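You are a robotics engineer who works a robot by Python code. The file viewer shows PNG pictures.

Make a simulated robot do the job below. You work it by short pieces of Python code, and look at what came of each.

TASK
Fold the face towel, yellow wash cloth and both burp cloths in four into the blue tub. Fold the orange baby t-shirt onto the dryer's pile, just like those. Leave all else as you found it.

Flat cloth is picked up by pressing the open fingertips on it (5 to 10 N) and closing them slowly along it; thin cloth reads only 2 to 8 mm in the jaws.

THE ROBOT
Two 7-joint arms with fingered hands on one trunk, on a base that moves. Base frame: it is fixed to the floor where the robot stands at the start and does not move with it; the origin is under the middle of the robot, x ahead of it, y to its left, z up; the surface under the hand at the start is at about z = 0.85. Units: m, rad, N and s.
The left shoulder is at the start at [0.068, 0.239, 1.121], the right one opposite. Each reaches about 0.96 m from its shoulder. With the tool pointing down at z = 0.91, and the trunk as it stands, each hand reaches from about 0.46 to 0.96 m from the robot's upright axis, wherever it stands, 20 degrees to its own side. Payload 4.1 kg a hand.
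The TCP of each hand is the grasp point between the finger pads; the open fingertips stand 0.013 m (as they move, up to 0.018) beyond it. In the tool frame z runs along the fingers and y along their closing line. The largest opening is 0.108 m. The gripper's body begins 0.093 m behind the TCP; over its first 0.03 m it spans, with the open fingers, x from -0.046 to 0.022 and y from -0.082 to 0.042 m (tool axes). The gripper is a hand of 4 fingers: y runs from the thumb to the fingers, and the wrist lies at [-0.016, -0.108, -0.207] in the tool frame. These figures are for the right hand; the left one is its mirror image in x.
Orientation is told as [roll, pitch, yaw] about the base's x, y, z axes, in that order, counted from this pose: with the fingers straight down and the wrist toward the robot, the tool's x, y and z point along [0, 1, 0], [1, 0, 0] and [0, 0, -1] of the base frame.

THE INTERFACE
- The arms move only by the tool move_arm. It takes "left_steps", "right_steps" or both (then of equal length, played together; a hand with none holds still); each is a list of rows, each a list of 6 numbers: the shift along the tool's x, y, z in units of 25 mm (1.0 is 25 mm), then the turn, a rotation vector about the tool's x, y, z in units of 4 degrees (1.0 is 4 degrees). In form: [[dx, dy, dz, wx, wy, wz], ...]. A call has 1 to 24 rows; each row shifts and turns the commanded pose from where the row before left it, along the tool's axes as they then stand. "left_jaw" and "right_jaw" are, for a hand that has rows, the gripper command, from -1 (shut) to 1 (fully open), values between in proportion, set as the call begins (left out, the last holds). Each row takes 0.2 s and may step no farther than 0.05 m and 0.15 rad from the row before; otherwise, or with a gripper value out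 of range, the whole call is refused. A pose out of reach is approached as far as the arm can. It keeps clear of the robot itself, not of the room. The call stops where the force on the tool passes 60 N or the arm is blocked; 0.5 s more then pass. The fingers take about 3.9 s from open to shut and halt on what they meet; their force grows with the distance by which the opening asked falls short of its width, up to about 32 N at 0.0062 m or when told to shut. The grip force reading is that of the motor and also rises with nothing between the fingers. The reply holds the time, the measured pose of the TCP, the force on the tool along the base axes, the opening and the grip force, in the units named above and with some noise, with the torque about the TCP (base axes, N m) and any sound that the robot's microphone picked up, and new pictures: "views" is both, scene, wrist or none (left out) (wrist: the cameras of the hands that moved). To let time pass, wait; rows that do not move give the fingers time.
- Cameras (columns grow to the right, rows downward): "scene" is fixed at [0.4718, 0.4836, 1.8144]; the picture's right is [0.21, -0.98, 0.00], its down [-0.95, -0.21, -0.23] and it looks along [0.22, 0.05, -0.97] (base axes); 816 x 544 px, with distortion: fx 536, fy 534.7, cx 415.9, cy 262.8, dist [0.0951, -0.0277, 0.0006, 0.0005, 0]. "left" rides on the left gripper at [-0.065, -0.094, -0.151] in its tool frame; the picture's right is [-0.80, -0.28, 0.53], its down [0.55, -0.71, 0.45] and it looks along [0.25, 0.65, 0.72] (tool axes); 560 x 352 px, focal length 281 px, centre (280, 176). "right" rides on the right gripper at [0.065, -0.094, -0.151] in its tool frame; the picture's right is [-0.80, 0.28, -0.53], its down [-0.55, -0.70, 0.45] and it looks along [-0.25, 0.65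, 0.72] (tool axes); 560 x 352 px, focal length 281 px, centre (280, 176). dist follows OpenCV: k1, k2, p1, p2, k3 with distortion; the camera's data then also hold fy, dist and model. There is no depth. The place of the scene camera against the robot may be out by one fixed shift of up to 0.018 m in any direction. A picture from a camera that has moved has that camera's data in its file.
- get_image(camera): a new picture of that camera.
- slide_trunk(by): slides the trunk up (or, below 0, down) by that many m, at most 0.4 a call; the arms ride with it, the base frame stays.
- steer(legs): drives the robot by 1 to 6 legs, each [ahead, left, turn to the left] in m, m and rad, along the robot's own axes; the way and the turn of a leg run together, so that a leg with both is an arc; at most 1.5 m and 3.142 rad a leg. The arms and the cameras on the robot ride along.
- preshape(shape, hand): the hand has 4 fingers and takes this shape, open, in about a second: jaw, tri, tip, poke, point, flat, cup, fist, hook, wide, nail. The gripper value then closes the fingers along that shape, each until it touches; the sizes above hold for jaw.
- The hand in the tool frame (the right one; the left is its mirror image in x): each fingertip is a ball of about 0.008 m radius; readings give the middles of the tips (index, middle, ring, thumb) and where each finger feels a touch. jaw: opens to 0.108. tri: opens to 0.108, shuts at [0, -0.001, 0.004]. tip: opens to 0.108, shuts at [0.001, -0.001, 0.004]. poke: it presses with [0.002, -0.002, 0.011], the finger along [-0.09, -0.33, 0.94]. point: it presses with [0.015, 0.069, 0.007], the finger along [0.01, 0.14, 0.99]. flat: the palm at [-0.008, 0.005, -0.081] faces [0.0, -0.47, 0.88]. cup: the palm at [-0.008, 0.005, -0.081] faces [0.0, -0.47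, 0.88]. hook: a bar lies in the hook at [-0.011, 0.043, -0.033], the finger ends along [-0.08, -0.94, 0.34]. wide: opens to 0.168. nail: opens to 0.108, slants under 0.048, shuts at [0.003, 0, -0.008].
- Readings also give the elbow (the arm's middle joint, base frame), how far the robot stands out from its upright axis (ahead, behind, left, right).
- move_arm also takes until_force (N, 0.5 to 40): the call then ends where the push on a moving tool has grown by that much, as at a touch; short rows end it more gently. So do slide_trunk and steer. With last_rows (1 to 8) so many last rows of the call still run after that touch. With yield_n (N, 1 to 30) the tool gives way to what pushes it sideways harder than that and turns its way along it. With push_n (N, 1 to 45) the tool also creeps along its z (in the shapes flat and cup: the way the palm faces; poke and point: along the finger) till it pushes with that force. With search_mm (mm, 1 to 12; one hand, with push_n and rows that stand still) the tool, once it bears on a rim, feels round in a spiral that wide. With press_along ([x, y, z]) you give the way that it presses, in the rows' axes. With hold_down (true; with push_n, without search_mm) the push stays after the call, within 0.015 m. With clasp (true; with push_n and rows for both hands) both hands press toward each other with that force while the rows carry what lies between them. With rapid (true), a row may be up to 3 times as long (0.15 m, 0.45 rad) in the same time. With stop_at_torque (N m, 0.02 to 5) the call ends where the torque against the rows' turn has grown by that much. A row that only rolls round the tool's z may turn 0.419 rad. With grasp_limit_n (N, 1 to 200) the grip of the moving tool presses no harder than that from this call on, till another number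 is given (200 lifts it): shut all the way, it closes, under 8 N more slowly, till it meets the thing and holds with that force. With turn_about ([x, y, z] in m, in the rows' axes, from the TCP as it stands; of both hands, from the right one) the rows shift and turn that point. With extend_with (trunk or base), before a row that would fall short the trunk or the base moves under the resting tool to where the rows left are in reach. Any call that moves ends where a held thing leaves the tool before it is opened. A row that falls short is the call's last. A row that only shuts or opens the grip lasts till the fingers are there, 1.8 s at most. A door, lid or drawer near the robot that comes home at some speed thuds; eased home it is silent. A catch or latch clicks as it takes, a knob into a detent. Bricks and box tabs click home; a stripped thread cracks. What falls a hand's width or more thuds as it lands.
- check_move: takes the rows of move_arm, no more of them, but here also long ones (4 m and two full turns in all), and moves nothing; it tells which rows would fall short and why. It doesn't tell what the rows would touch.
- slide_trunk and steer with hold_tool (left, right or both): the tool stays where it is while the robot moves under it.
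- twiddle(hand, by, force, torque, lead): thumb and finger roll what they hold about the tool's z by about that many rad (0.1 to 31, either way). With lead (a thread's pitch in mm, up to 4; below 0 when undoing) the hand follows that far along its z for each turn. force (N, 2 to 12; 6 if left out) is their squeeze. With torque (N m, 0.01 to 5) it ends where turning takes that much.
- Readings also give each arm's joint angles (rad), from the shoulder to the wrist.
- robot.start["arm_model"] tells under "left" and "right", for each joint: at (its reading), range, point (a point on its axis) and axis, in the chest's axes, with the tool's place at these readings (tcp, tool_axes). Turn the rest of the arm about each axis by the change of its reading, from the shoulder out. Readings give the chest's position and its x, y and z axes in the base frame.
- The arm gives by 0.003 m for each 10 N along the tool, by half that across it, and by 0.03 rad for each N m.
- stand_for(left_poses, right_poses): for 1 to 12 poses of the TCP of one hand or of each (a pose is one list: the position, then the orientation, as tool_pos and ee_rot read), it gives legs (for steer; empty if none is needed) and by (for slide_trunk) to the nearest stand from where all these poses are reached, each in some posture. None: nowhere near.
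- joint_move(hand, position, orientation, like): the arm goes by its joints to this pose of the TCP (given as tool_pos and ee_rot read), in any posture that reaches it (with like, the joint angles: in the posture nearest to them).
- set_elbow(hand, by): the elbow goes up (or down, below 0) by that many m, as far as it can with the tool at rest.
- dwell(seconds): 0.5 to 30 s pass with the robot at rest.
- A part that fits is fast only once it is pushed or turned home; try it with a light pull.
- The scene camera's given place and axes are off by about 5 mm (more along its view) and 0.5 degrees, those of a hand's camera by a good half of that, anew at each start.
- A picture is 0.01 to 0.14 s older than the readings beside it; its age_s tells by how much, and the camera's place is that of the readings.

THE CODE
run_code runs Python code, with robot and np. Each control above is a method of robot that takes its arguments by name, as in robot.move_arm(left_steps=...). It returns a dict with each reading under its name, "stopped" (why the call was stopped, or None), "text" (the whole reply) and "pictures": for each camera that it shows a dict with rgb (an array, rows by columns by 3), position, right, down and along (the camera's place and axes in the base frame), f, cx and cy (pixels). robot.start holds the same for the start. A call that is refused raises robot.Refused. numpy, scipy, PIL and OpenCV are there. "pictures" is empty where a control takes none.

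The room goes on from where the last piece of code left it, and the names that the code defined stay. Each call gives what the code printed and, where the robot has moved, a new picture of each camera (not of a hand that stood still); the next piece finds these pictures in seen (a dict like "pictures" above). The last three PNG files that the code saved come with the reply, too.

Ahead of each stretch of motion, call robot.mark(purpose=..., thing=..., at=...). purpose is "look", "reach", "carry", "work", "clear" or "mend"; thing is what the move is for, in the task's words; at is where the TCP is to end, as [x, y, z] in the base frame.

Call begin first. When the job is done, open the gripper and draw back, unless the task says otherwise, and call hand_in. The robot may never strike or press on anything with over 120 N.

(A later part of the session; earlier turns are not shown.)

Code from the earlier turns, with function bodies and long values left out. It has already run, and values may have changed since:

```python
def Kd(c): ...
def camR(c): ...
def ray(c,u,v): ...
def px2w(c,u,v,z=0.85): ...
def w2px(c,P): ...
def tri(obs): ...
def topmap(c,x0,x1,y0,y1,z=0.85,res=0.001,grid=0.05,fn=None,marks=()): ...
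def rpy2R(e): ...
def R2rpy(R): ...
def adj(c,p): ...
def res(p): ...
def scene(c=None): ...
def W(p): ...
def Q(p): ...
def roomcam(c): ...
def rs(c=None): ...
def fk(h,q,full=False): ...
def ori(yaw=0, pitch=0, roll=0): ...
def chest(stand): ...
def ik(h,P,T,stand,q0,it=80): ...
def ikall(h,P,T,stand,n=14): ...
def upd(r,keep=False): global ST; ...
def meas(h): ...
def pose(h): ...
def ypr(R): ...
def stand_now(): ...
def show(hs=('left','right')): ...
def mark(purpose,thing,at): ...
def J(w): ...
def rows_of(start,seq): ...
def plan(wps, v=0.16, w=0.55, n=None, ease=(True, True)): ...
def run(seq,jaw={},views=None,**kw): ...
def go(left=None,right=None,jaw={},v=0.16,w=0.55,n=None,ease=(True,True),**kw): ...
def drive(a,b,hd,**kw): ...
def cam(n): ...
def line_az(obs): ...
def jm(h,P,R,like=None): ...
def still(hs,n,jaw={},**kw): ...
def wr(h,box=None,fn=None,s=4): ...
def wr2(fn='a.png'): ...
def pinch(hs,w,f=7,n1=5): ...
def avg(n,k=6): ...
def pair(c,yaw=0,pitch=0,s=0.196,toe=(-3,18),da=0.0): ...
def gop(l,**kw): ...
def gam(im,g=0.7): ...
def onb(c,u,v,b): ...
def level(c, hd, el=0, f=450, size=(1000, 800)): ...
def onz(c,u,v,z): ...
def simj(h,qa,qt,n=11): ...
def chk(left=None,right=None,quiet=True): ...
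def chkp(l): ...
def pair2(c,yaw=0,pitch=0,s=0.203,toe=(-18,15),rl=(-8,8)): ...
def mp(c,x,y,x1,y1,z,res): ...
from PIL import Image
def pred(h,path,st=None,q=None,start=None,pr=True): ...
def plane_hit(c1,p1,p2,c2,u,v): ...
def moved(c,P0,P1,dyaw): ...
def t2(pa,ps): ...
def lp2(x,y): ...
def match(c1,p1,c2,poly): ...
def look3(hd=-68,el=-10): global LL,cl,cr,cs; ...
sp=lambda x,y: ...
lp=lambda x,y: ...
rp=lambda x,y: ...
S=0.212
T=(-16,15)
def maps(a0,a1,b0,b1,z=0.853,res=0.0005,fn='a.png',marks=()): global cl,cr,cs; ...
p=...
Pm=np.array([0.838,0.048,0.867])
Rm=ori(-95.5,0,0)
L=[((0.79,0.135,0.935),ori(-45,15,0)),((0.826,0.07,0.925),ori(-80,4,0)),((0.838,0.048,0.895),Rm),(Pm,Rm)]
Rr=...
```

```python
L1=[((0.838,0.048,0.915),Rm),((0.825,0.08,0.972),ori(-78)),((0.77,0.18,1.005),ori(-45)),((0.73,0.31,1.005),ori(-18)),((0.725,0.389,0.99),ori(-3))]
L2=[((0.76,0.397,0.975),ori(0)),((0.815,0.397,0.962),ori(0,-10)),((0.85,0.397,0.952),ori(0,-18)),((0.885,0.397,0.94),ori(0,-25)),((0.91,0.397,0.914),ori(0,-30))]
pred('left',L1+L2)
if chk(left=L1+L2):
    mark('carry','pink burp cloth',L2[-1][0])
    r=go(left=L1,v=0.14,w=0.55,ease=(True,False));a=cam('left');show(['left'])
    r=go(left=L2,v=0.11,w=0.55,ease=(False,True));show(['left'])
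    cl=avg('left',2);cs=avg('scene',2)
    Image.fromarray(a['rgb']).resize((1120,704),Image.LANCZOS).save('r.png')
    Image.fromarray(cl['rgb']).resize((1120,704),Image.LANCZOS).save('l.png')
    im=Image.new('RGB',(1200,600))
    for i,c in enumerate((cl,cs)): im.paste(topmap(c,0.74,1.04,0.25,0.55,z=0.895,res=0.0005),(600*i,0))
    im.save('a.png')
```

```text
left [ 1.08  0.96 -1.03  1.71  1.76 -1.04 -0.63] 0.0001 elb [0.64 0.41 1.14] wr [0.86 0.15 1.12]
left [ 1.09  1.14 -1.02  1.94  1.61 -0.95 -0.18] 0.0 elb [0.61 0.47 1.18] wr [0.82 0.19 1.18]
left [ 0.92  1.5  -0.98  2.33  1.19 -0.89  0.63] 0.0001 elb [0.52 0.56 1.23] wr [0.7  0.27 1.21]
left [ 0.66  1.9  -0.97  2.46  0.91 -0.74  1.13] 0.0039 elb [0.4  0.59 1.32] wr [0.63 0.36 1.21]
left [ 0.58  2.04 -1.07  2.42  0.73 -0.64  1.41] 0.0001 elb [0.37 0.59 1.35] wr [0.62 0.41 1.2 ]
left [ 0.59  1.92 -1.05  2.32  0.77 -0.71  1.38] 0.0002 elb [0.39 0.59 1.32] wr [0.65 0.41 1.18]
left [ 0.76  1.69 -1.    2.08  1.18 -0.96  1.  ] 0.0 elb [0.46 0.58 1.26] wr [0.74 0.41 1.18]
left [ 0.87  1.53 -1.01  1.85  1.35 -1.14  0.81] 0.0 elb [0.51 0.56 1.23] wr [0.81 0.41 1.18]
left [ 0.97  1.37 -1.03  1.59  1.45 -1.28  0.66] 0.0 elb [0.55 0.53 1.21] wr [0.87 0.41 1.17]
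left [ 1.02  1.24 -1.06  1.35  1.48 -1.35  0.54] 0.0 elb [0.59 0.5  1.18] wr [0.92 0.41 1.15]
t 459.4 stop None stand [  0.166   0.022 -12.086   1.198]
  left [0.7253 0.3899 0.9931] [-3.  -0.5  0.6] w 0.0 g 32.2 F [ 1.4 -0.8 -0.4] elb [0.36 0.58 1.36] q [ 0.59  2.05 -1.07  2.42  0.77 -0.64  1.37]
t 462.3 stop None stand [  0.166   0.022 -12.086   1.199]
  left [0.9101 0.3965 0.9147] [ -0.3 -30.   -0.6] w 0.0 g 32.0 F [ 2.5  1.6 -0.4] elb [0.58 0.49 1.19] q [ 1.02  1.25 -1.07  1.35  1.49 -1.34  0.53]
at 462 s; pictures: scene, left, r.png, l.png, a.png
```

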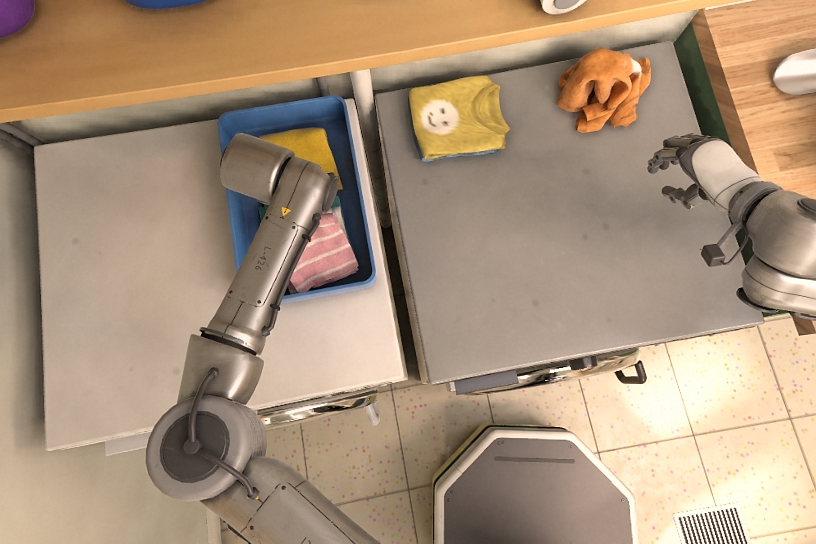

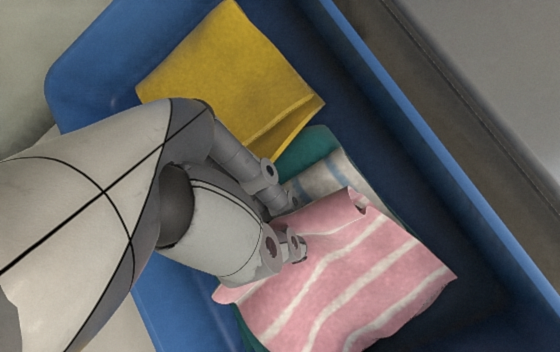

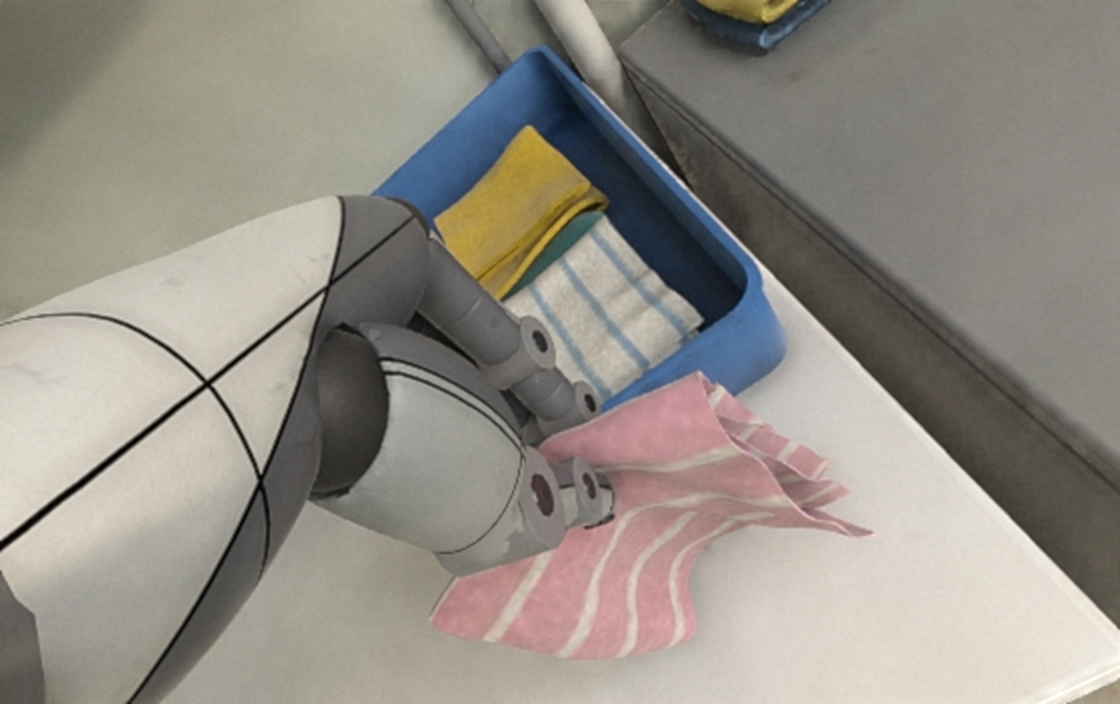

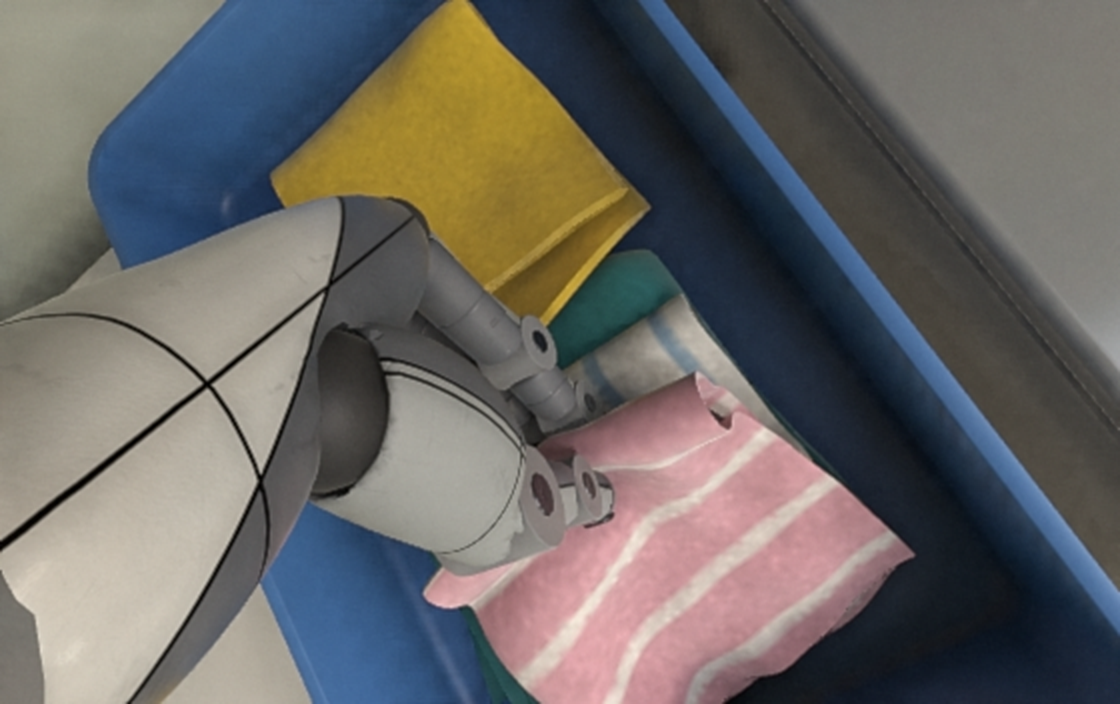

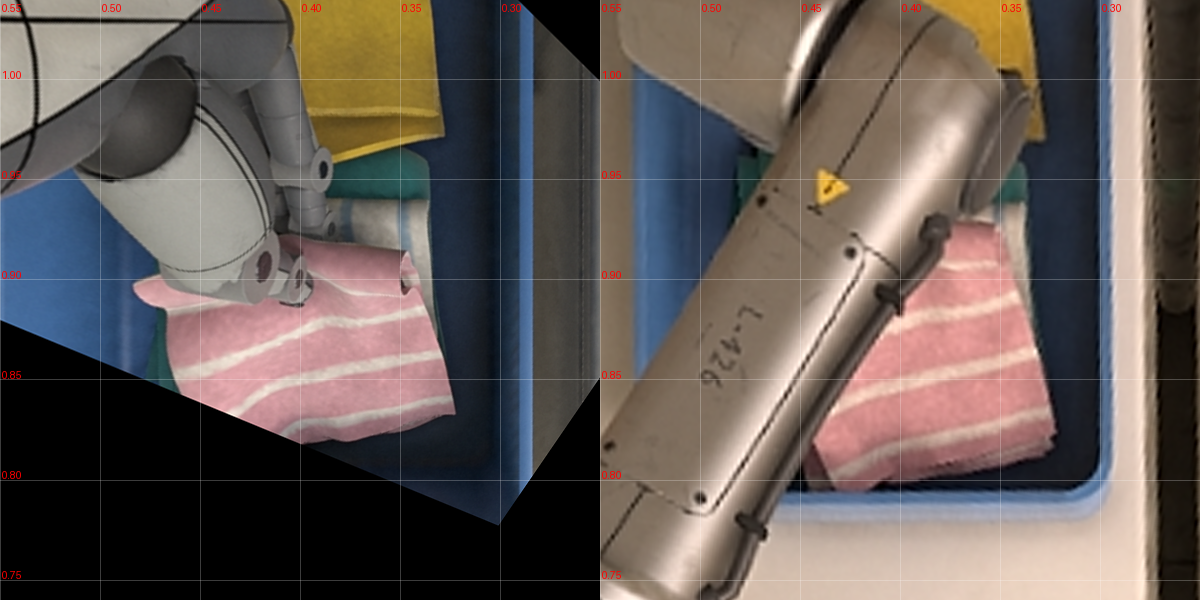

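```python
L0=[((0.921,0.399,0.914),ori(-8,-30))]
L=[((0.931,0.398,0.914),ori(-8,-30)),((0.948,0.396,0.919),ori(-8,-30)),((0.96,0.394,0.94),ori(-8,-26))]
L2=[((0.94,0.38,0.975),ori(-12,-14)),((0.86,0.31,1.0),ori(-20,2)),((0.80,0.22,1.0),ori(-28,10))]
if chk(left=L0+L+L2):
    r=go(left=L0,v=0.06,w=0.3)
    mark('clear','pink burp cloth',L2[-1][0])
    r=go(left=L,jaw={'left':0.035},n=9,ease=(True,False));show(['left'])
    a=cam('left')
    r=go(left=L2,v=0.15,ease=(False,True));show(['left'])
    Image.fromarray(a['rgb']).resize((1120,704),Image.LANCZOS).save('l.png')
    cs=avg('scene',3)
    topmap(cs,0.76,1.16,0.27,0.55,z=0.895,res=0.0004,fn='a.png')
```

```text
t 465.9 stop None stand [  0.166   0.022 -12.086   1.197]
  left [0.9598 0.3941 0.941 ] [ -8.  -26.    0.1] w 0.0355 g 0.0 F [ 2.6  0.4 -3. ] elb [0.61 0.46 1.19] q [ 1.14  1.17 -1.1   1.16  1.5  -1.32  0.3 ]
t 468.4 stop None stand [  0.166   0.022 -12.086   1.197]
  left [0.7999 0.2202 0.9992] [-27.7  10.1   0.1] w 0.0355 g 0.1 F [ 0.8 -0.1  0. ] elb [0.47 0.57 1.22] q [ 0.68  1.58 -0.89  2.34  0.73 -0.79  1.06]
at 468 s; pictures: scene, left, l.png, a.png
```

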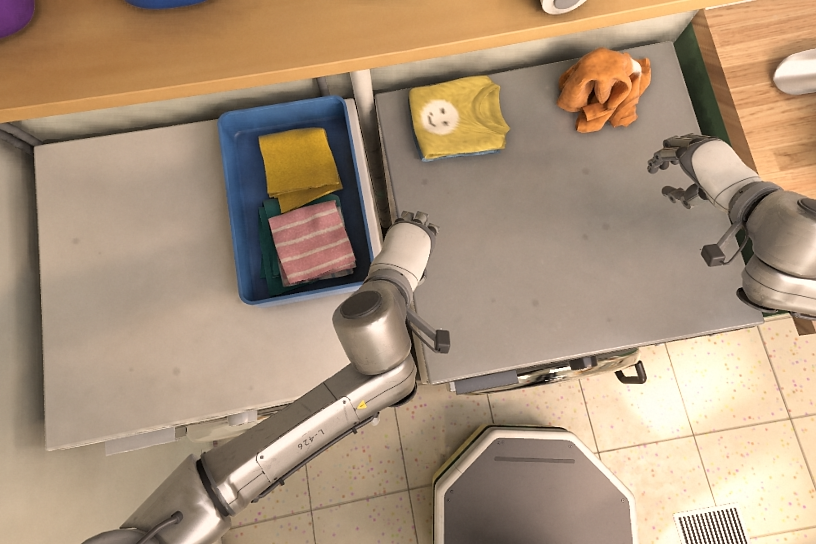

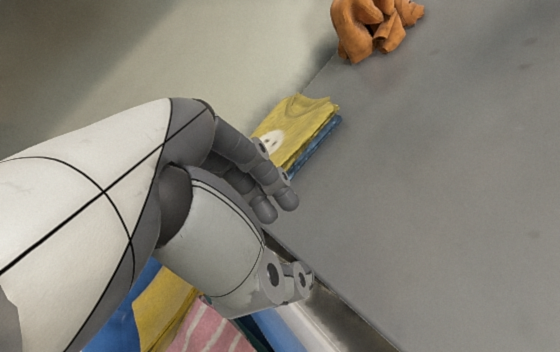

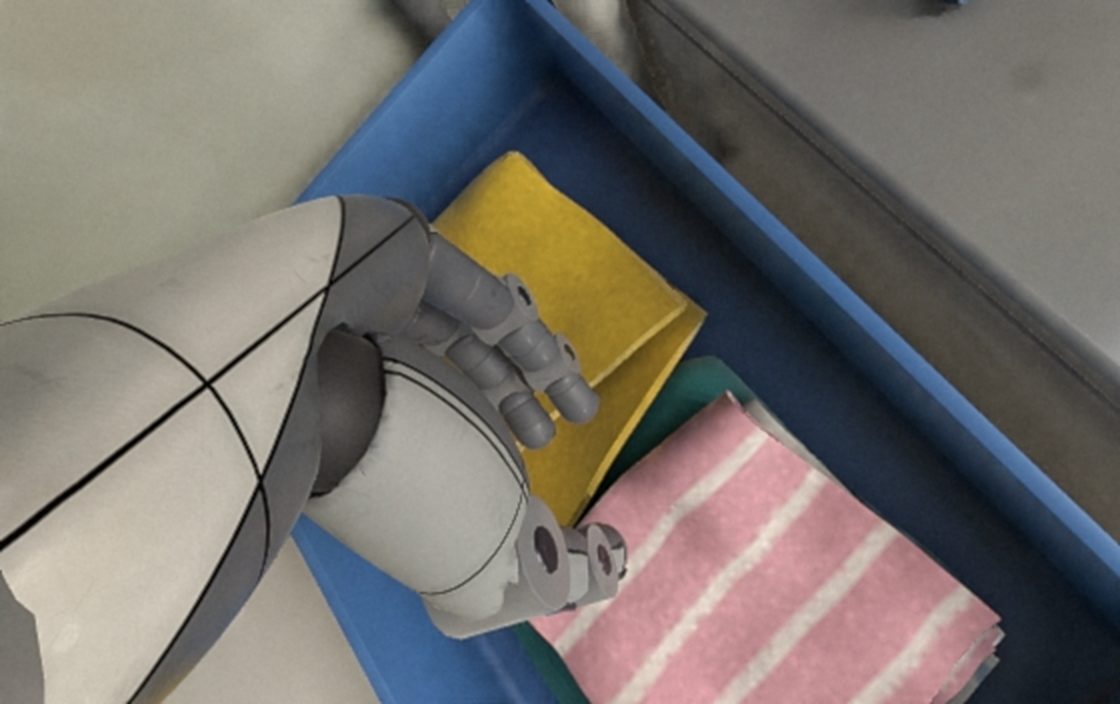

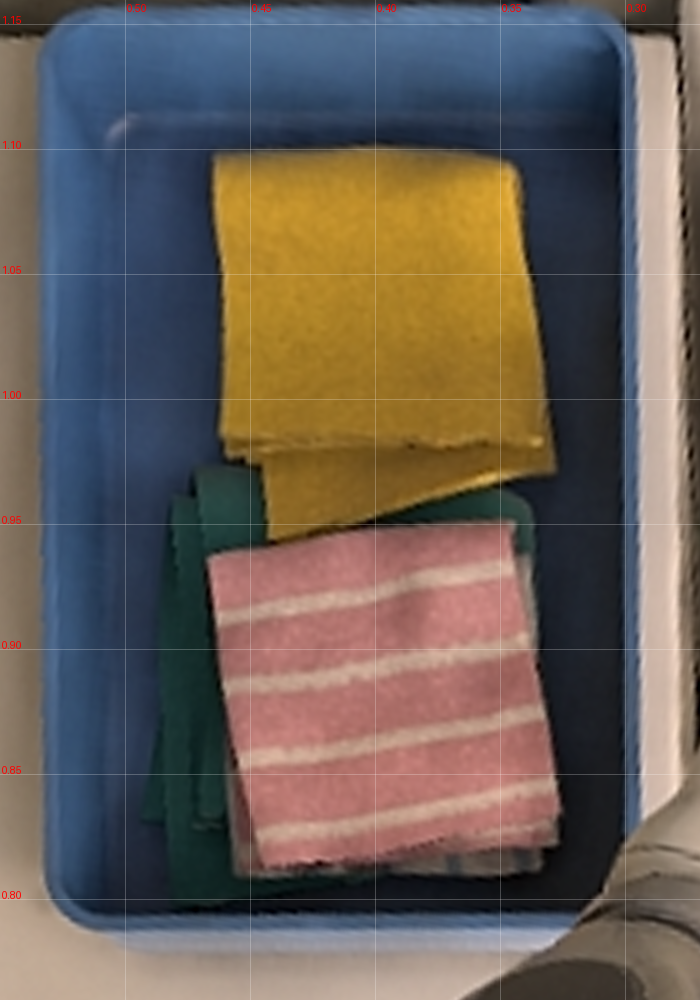

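```python
for y,ro in ((-90,0),(-90,10),(-80,12)):
    Rm=ori(y,0,ro);Pm=np.array([1.022,0.383,0.885])
    L=[((0.89,0.31,0.975),ori(-52,6,ro/2)),((0.99,0.375,0.955),ori(y+8,0,ro)),((1.022,0.383,0.925),Rm),(Pm,Rm)]
    pred('left',L);print(chk(left=L))
cS=avg('scene',5)
Image.fromarray(cS['rgb']).crop((240,110,360,230)).resize((1080,1080),Image.LANCZOS).save('s.png')
Image.fromarray(a['rgb']).crop((190,60,390,290)).resize((1000,1150),Image.LANCZOS).save('l.png')
```

```text
left [ 0.91  1.51 -0.98  1.79  1.84 -0.7  -0.32] 0.0 elb [0.51 0.56 1.23] wr [0.82 0.42 1.17]
left [ 1.27  0.88 -0.78  0.36  1.84 -1.6  -1.51] 0.0009 elb [0.67 0.37 1.19] wr [0.99 0.48 1.16]
left [ 1.27  0.79 -0.53  0.23  1.55 -1.64 -1.7 ] 0.0425 elb [0.66 0.38 1.16] wr [0.99 0.47 1.14]
left [ 1.22  0.77 -0.52  0.23  1.56 -1.59 -1.73] 0.0465 elb [0.65 0.38 1.14] wr [0.99 0.47 1.1 ]
left hand would fall short: row 2, 3, 4 (row 2: the arm is stretched; short by 0.004 m and 0.017 rad; no clear posture reaches the last pose from here; it does with the base 0.2 m ahead and 0.0 to the left; with extend_with the robot looks for a place from which the rows are in reach)
left fingertips at the last pose, as now bent (base frame): [[0.796, 0.721, 0.88], [0.814, 0.728, 0.881], [0.831, 0.734, 0.885], [0.787, 0.772, 0.882]]
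False
left [ 0.91  1.54 -1.03  1.86  1.67 -0.63 -0.21] 0.0001 elb [0.51 0.56 1.23] wr [0.81 0.41 1.17]
left [ 1.08  1.15 -0.89  0.96  2.01 -1.27 -1.35] 0.0001 elb [0.61 0.47 1.18] wr [0.96 0.48 1.16]
left [ 1.19  0.84 -0.48  0.36  1.58 -1.54 -1.74] 0.0126 elb [0.67 0.37 1.17] wr [0.99 0.49 1.13]
left [ 1.14  0.82 -0.47  0.36  1.58 -1.49 -1.77] 0.0167 elb [0.66 0.37 1.15] wr [0.98 0.48 1.09]
left hand would fall short: row 3, 4 (row 3: the arm is stretched; short by 0.018 m and 0.052 rad; no clear posture reaches the last pose from here; it does with the base 0.1 m ahead and 0.0 to the left; it does with the tool turned by [0.471, -0.209, 0.07] rad about the base axes; with extend_with the robot looks for a place from which the rows are in reach)
left fingertips at the last pose, as now bent (base frame): [[0.797, 0.721, 0.879], [0.814, 0.729, 0.883], [0.831, 0.734, 0.89], [0.787, 0.773, 0.883]]
False
left [ 0.91  1.55 -1.04  1.88  1.64 -0.62 -0.19] 0.0001 elb [0.51 0.56 1.23] wr [0.81 0.41 1.17]
left [ 1.03  1.24 -0.93  1.17  1.96 -1.06 -1.1 ] 0.0 elb [0.59 0.49 1.19] wr [0.93 0.47 1.16]
left [ 1.13  1.01 -0.88  0.67  1.97 -1.28 -1.49] 0.0001 elb [0.64 0.42 1.17] wr [0.98 0.48 1.13]
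left [ 1.11  0.94 -0.87  0.56  1.96 -1.26 -1.58] 0.0002 elb [0.65 0.4  1.15] wr [0.98 0.48 1.09]
True
at 468 s; pictures: scene, s.png, l.png
```

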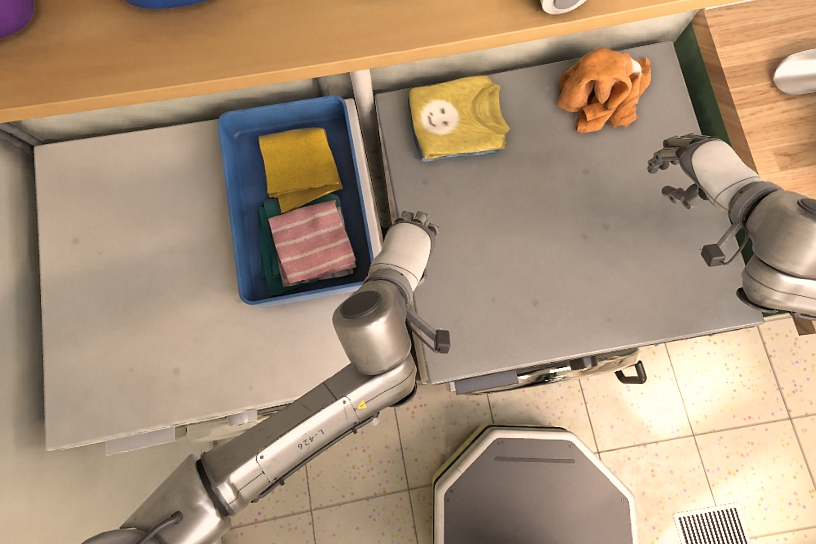

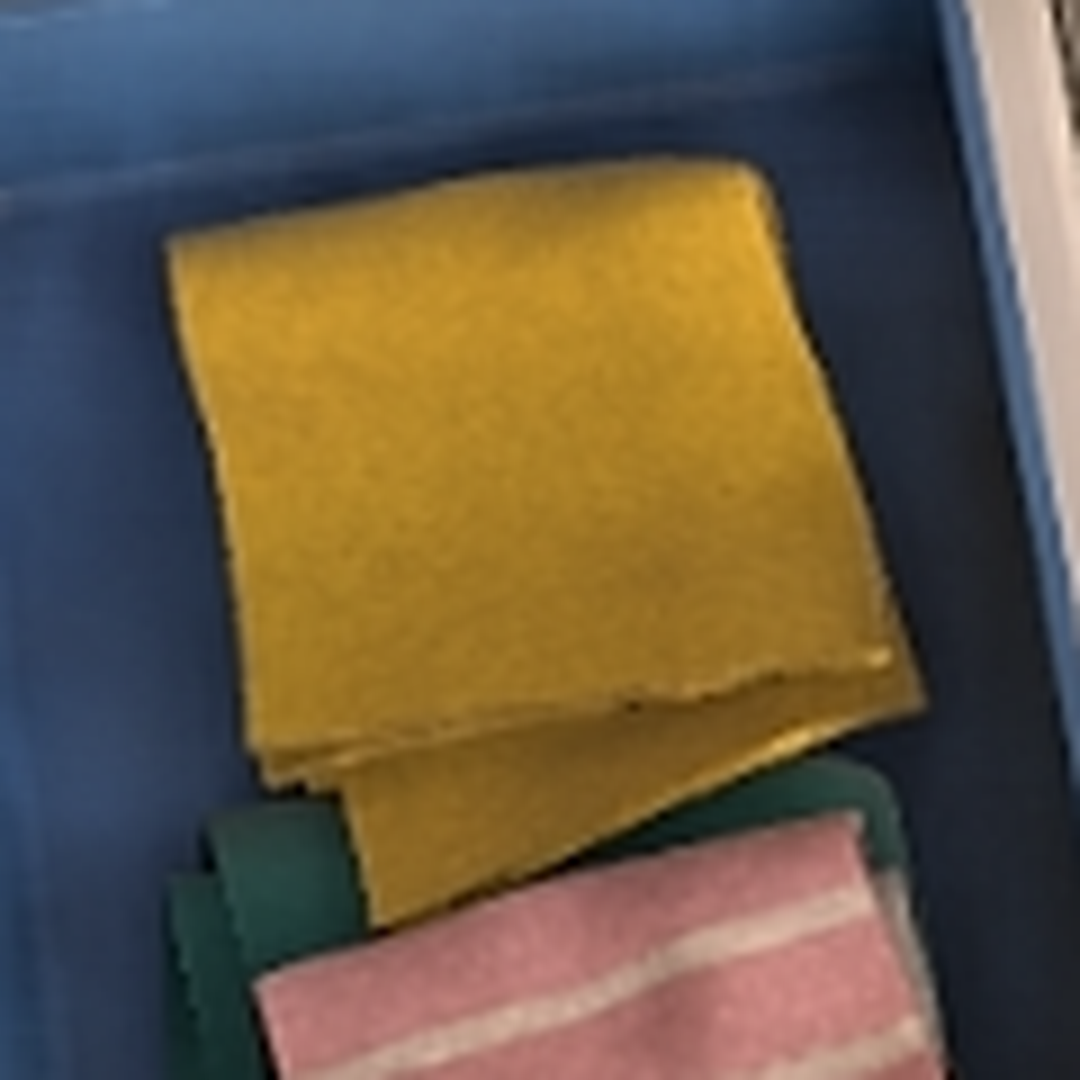

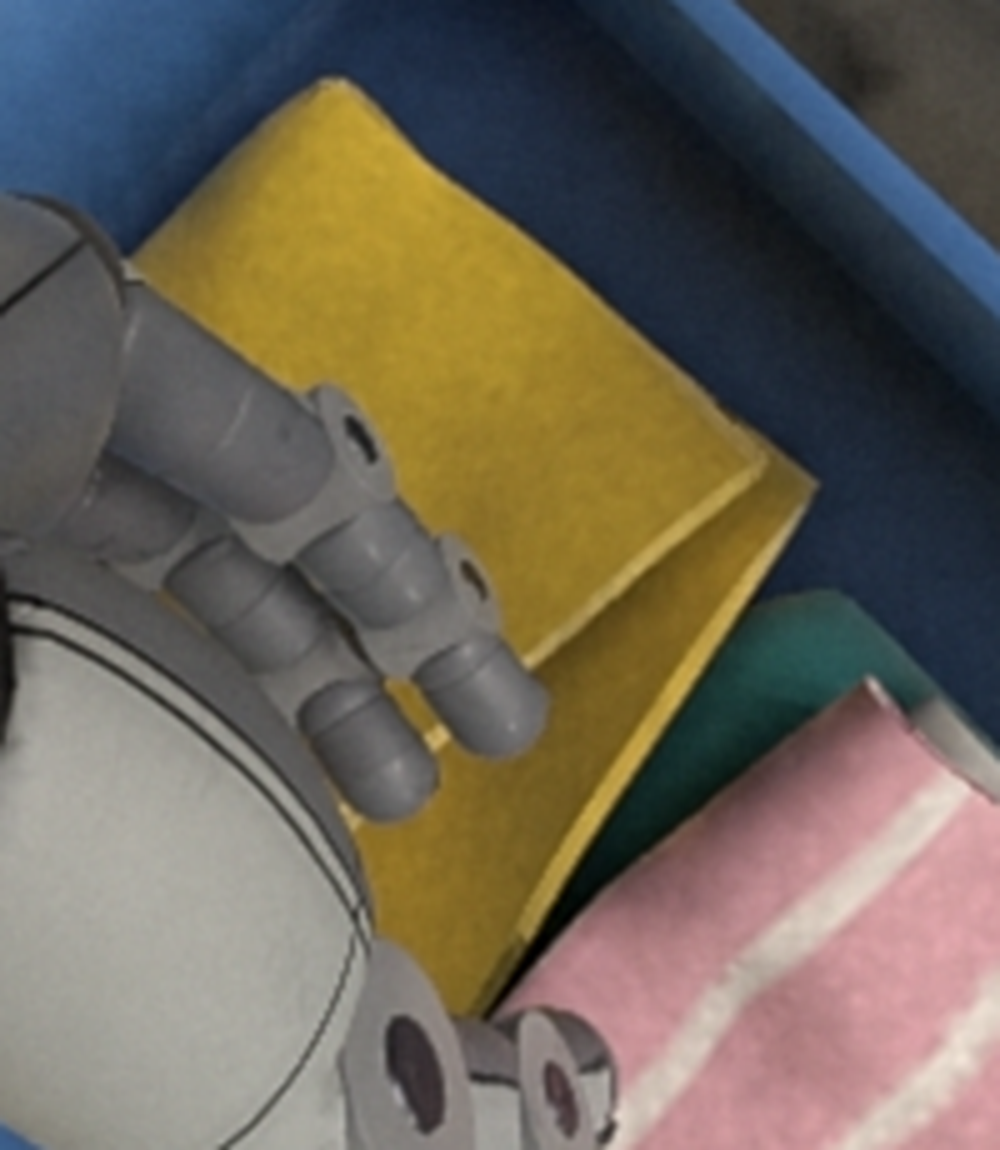

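```python
Rm=ori(-80,0,12);Pm=np.array([1.018,0.386,0.88])
L=[((0.89,0.31,0.975),ori(-52,6,6)),((0.985,0.375,0.955),ori(-72,0,12)),((1.016,0.386,0.925),Rm),(Pm,Rm)]
if chk(left=L):
    mark('mend','yellow wash cloth',Pm)
    r=go(left=L,jaw={'left':0.064},v=0.13);show(['left'])
    a=wr('left',(180,100,440,352),s=3)
    r=pinch(['left'],0.064,f=6)
    b=wr('left',(180,100,440,352),s=3)
    im=Image.new('RGB',(1560,756));im.paste(a,(0,0));im.paste(b,(780,0));im.save('a.png')
```

```text
t 471.7 stop None stand [  0.166   0.022 -12.086   1.201]
  left [1.0214 0.3854 0.8805] [-80.3   0.3  12. ] w 0.0628 g 0.0 F [1.1 0.9 3.6] elb [0.65 0.38 1.16] q [ 1.13  0.9  -0.81  0.45  1.92 -1.3  -1.65]
t 472.9 stop None stand [  0.166   0.022 -12.086   1.201]
  left [1.0216 0.3855 0.8798] [-80.3   0.2  12.1] w 0.0644 g 0.0 F [-0.2  1.7  4.8] elb [0.65 0.38 1.16] q [ 1.13  0.89 -0.81  0.43  1.92 -1.3  -1.66]
t 477.9 stop None stand [  0.166   0.022 -12.086   1.201]
  left [1.022  0.3859 0.8816] [-80.3   0.1  12.1] w 0.0 g 32.3 F [1.1 2.9 7.3] elb [0.65 0.38 1.16] q [ 1.14  0.88 -0.8   0.4   1.9  -1.31 -1.67]
[[[-0.0104, 0.008, 0.0063], [0.0099, 0.0082, 0.0085], [0.0279, 0.0027, 0.0017], [0.0012, -0.0178, 0.0025]]]
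at 478 s; pictures: scene, left, a.png
```

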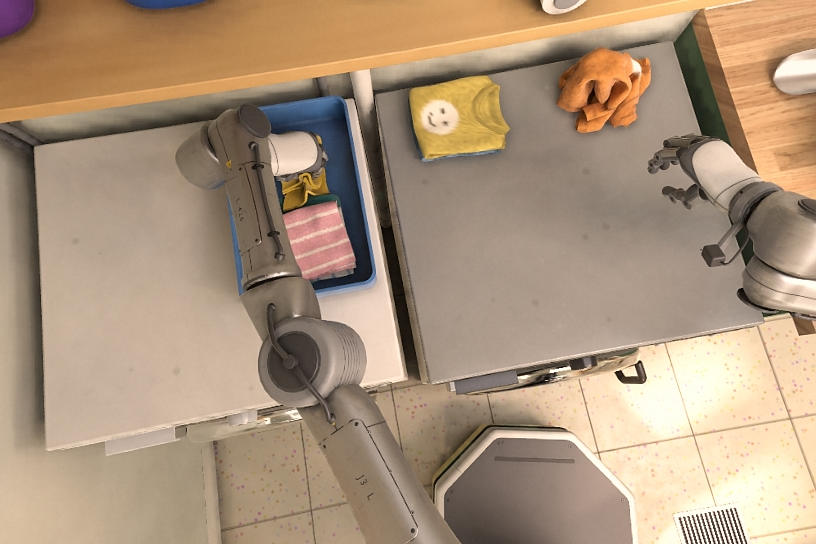

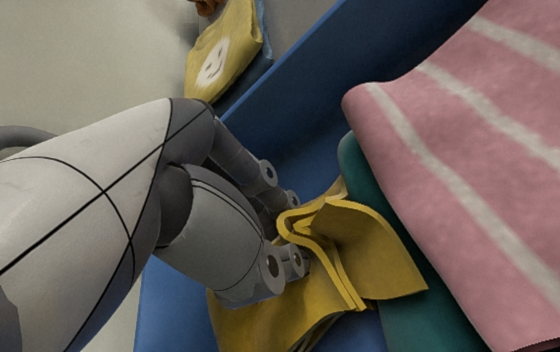

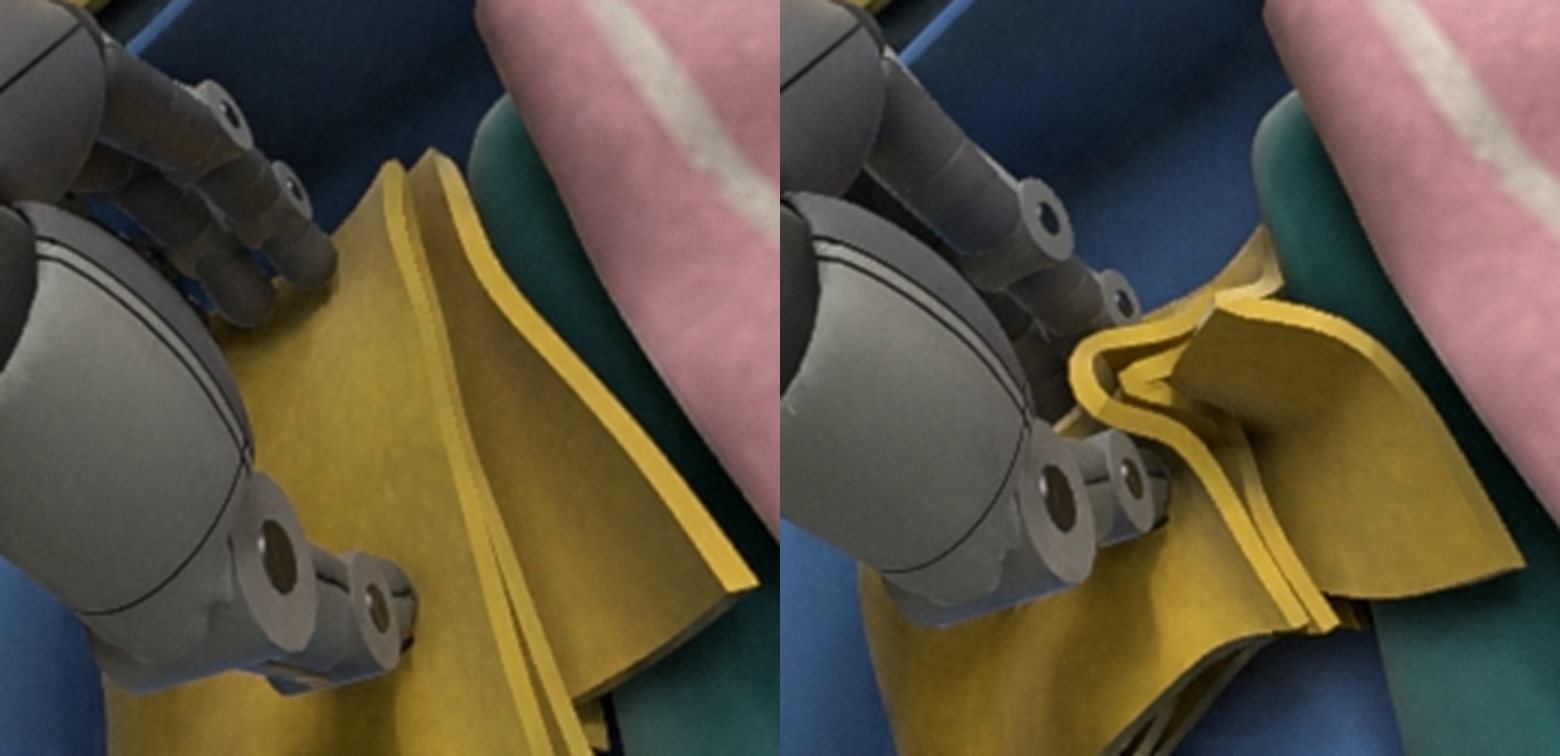

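```python
L=[((1.02,0.386,0.945),ori(-78,2,15)),((0.995,0.38,1.005),ori(-58,18,20)),((0.91,0.34,1.07),ori(-38,20,10)),((0.83,0.25,1.10),ori(-26,14,2)),((0.79,0.165,1.11),ori(-20,8,0))]
Rr=[((0.84,-0.18,0.997),ori(10,13,8)),((0.82,-0.155,1.0),ori(11,10,22)),((0.795,-0.115,1.005),ori(10,7,40)),((0.77,-0.06,1.01),ori(6,3,58)),((0.755,0.0,1.015),ori(-3,0,72))]
pred('left',L);pred('right',Rr)
if chk(left=L,right=Rr):
    mark('mend','yellow wash cloth',L[-1][0])
    r=go(left=L,right=Rr,jaw={'right':0.026},v=0.14,w=0.55);show()
    cr=avg('right',3);cl=avg('left',3);cs=avg('scene',2)
    LR=level(cr,58,-12,f=1100,size=(1000,900));Image.fromarray(LR['rgb']).save('r.png')
    Image.fromarray(cl['rgb']).crop((220,152,460,352)).resize((1200,1000),Image.LANCZOS).save('l.png')
```

```text
left [ 1.06  1.1  -0.83  0.86  1.97 -1.18 -1.4 ] 0.0001 elb [0.62 0.46 1.17] wr [0.96 0.49 1.15]
left [ 0.83  1.43 -0.83  1.49  1.96 -0.55 -0.85] 0.0001 elb [0.52 0.55 1.2 ] wr [0.86 0.49 1.16]
left [ 0.81  1.7  -0.96  1.99  1.14 -0.38  0.42] 0.0001 elb [0.46 0.58 1.27] wr [0.76 0.43 1.23]
left [ 0.87  1.69 -0.86  2.3   0.97 -0.79  0.95] 0.0 elb [0.46 0.58 1.28] wr [0.69 0.33 1.28]
left [ 1.06  1.47 -0.88  2.41  1.01 -1.23  1.19] 0.0 elb [0.54 0.54 1.25] wr [0.67 0.23 1.3 ]
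right [ 1.13  0.87 -1.15  1.95  0.68 -0.97  1.15] 0.0001 elb [ 0.47 -0.5   1.14] wr [ 0.7  -0.25  1.17]
right [ 1.09  0.89 -1.1   1.96  0.88 -0.82  1.13] 0.0 elb [ 0.46 -0.51  1.13] wr [ 0.7  -0.27  1.16]
right [ 1.01  0.88 -1.03  1.98  1.04 -0.66  1.17] 0.0 elb [ 0.45 -0.51  1.11] wr [ 0.7  -0.28  1.14]
right [ 0.86  0.78 -0.94  2.03  0.97 -0.58  1.38] 0.0001 elb [ 0.43 -0.49  1.04] wr [ 0.68 -0.25  1.1 ]
right [ 0.63  0.51 -0.82  2.07  0.58 -0.67  1.67] 0.0 elb [ 0.41 -0.42  0.94] wr [ 0.64 -0.2   1.06]
  off left [-0.0033 -0.0021  0.0011]
t 482.4 stop None stand [  0.166   0.022 -12.086   1.2  ]
  left [0.7867 0.1629 1.1111] [-20.    8.1   0. ] w 0.0 g 31.9 F [ 0.9  0.7 -0.8] elb [0.53 0.54 1.25] q [ 1.08  1.49 -0.88  2.43  1.   -1.22  1.2 ]
  right [0.756  0.0005 1.0148] [-3.  -0.2 72. ] w 0.0277 g 0.1 F [-0.7 -1.6  0.1] elb [ 0.41 -0.41  0.94] q [ 0.63  0.49 -0.82  2.06  0.58 -0.68  1.66]
at 483 s; pictures: scene, right, left, r.png, l.png
```

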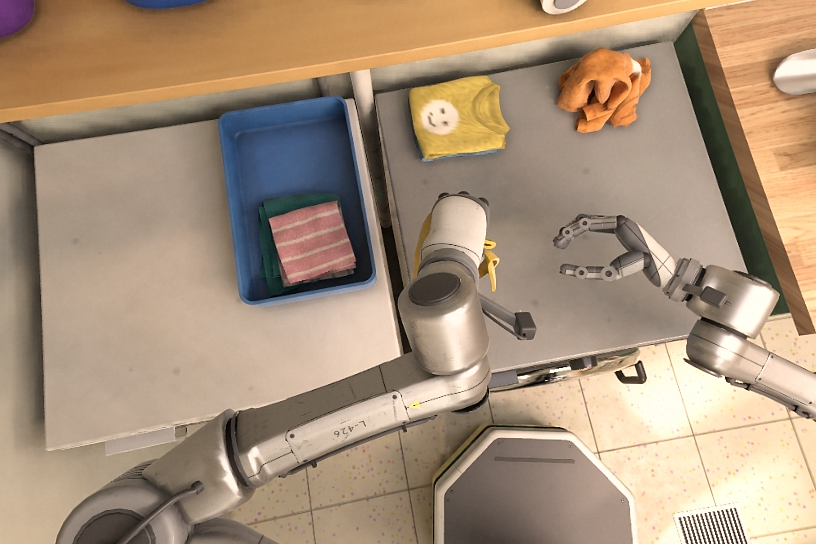

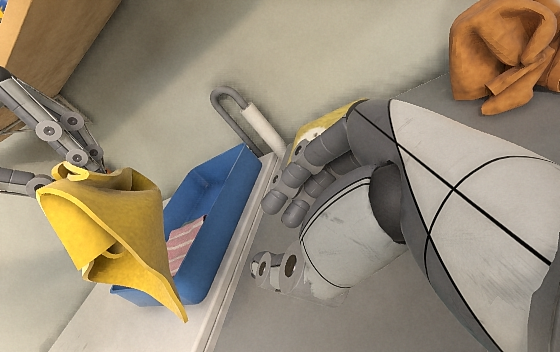

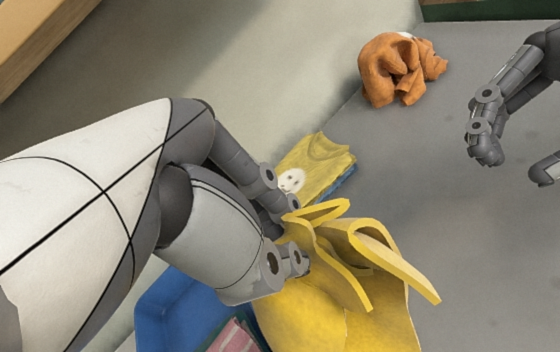

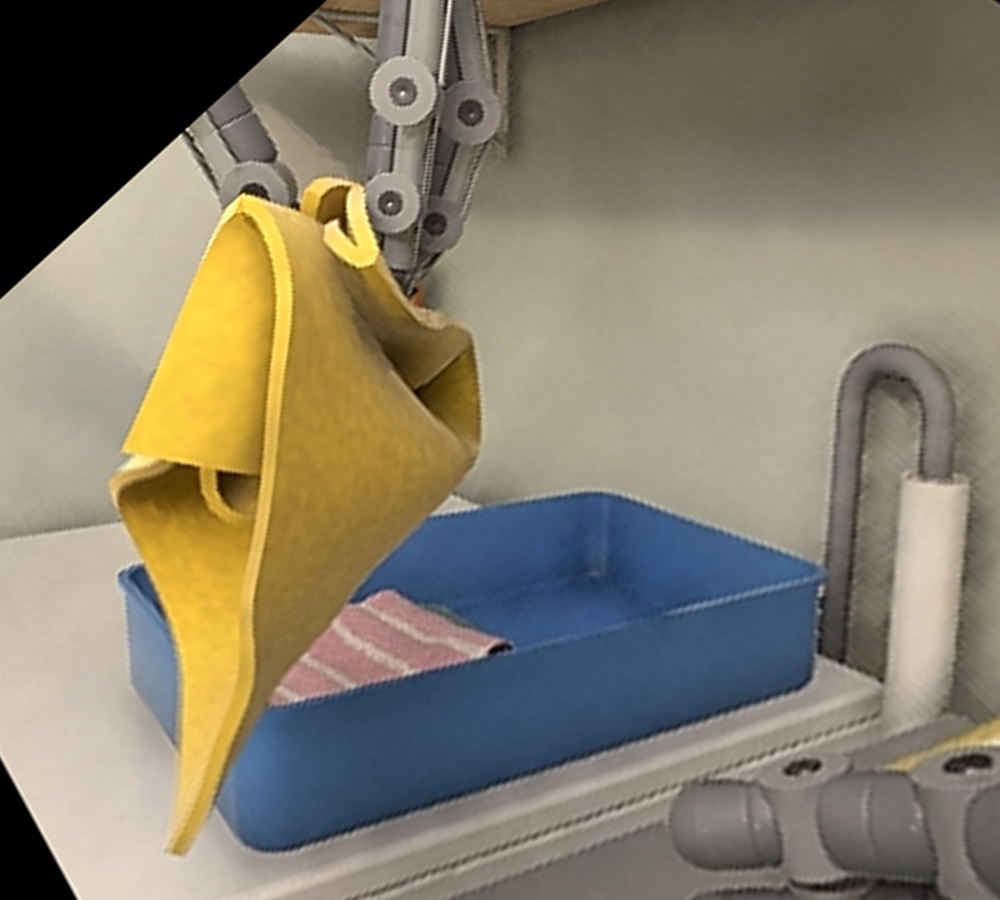

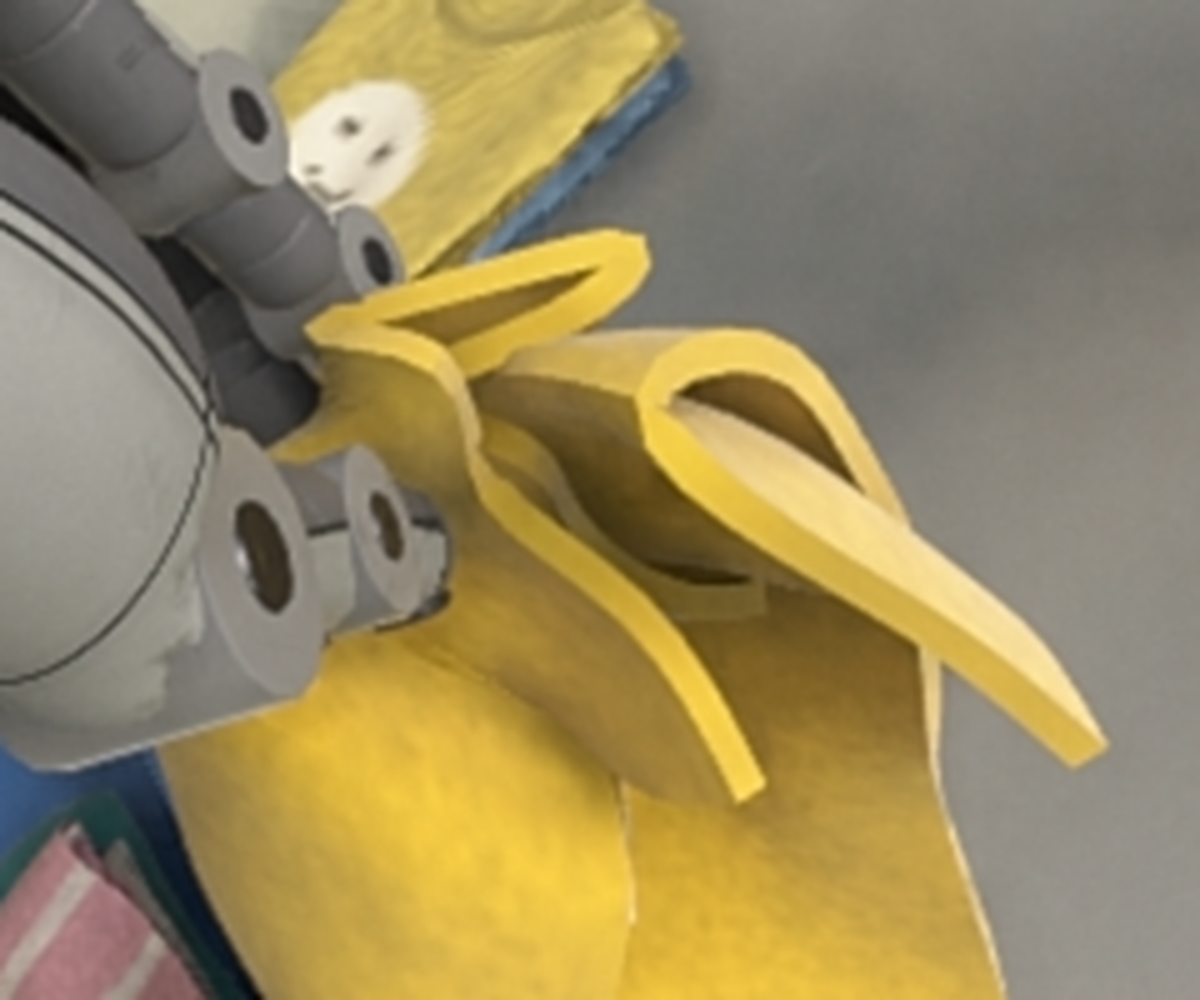

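```python
lp=lambda x,y:(220+x/5,152+y/5)
print('c3',tri([(LR,127,452),(cl,*lp(1090,755))]))
edge=[lp(*q) for q in ((790,345),(850,430),(905,525),(930,680),(935,780),(965,890),(1003,995))]
for p in ((282,300),(272,430),(262,520),(248,610),(245,680),(225,745),(200,805)): print(p,match(LR,p,cl,edge))
print(cr['position'])
Image.fromarray(cs['rgb']).crop((400,200,540,320)).resize((980,840),Image.LANCZOS).save('s.png')
```

```text
c3 (array([0.7109, 0.1306, 1.0717]), [0.0032071037310779965, 0.0032071037310783357])
(282, 300) (array([0.7465, 0.1192, 1.1051]), 0.0013, array([378., 221.]))
(272, 430) (array([0.7446, 0.1211, 1.076 ]), 0.0, array([393., 244.]))
(262, 520) (array([0.7427, 0.1253, 1.0537]), 0.0, array([402., 263.]))
(248, 610) (array([0.7413, 0.1342, 1.0288]), 0.0001, array([406., 286.]))
(245, 680) (array([0.7419, 0.1417, 1.0072]), 0.0, array([407., 301.]))
(225, 745) (array([0.7386, 0.1506, 0.9861]), 0.0001, array([410., 319.]))
(200, 805) (array([0.7331, 0.159 , 0.9661]), 0.0001, array([416., 338.]))
[ 0.6572 -0.118   1.1242]
at 483 s; pictures: s.png
```

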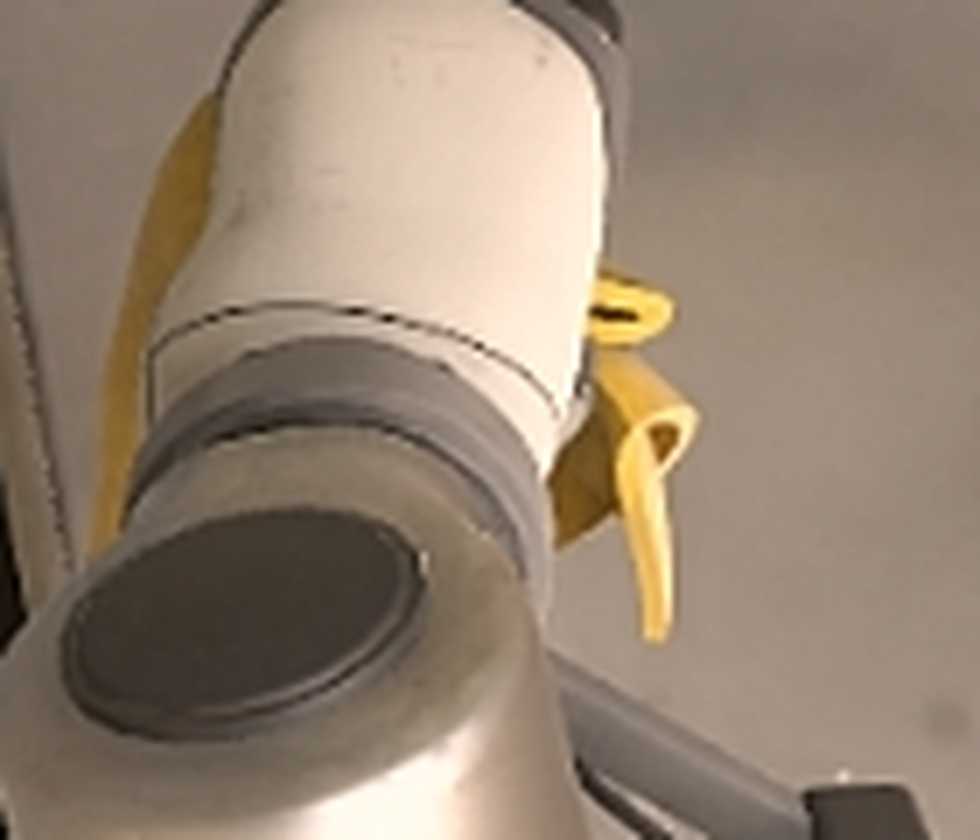

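```python
Rg=ori(-12,0,88)
L=[((0.787,0.163,1.161),ori(-20,8,0))];Rr=[((0.72,0.105,1.028),Rg)]
pred('right',Rr)
P0=meas('left')[0]
if chk(left=L,right=Rr):
    mark('mend','yellow wash cloth',(0.733,0.178,1.026))
    r=go(left=L,right=Rr,v=0.1);show()
    cr2=avg('right',3);cl2=avg('left',3)
    LR2=level(cr2,55,-18,f=900,size=(1000,900));Image.fromarray(LR2['rgb']).save('r.png')
    LRm=moved(LR,P0,meas('left')[0],0)
```

```text
right [ 0.33  0.04 -0.82  2.02  0.07 -0.66  1.76] 0.0 elb [ 0.34 -0.24  0.84] wr [ 0.57 -0.08  1.02]
t 484.8 stop None stand [  0.166   0.022 -12.086   1.2  ]
  left [0.7871 0.163  1.1614] [-20.    8.1   0. ] w 0.0 g 31.7 F [-0.1  0.9 -1.5] elb [0.53 0.53 1.28] q [ 1.18  1.5  -0.83  2.39  1.16 -1.28  1.15]
  right [0.7203 0.1045 1.0278] [-12.3   0.3  87.8] w 0.0277 g 0.0 F [-3.  -0.8  0.4] elb [ 0.33 -0.24  0.84] q [ 0.33  0.03 -0.82  2.01  0.06 -0.64  1.75]
at 485 s; pictures: scene, right, left, r.png
```

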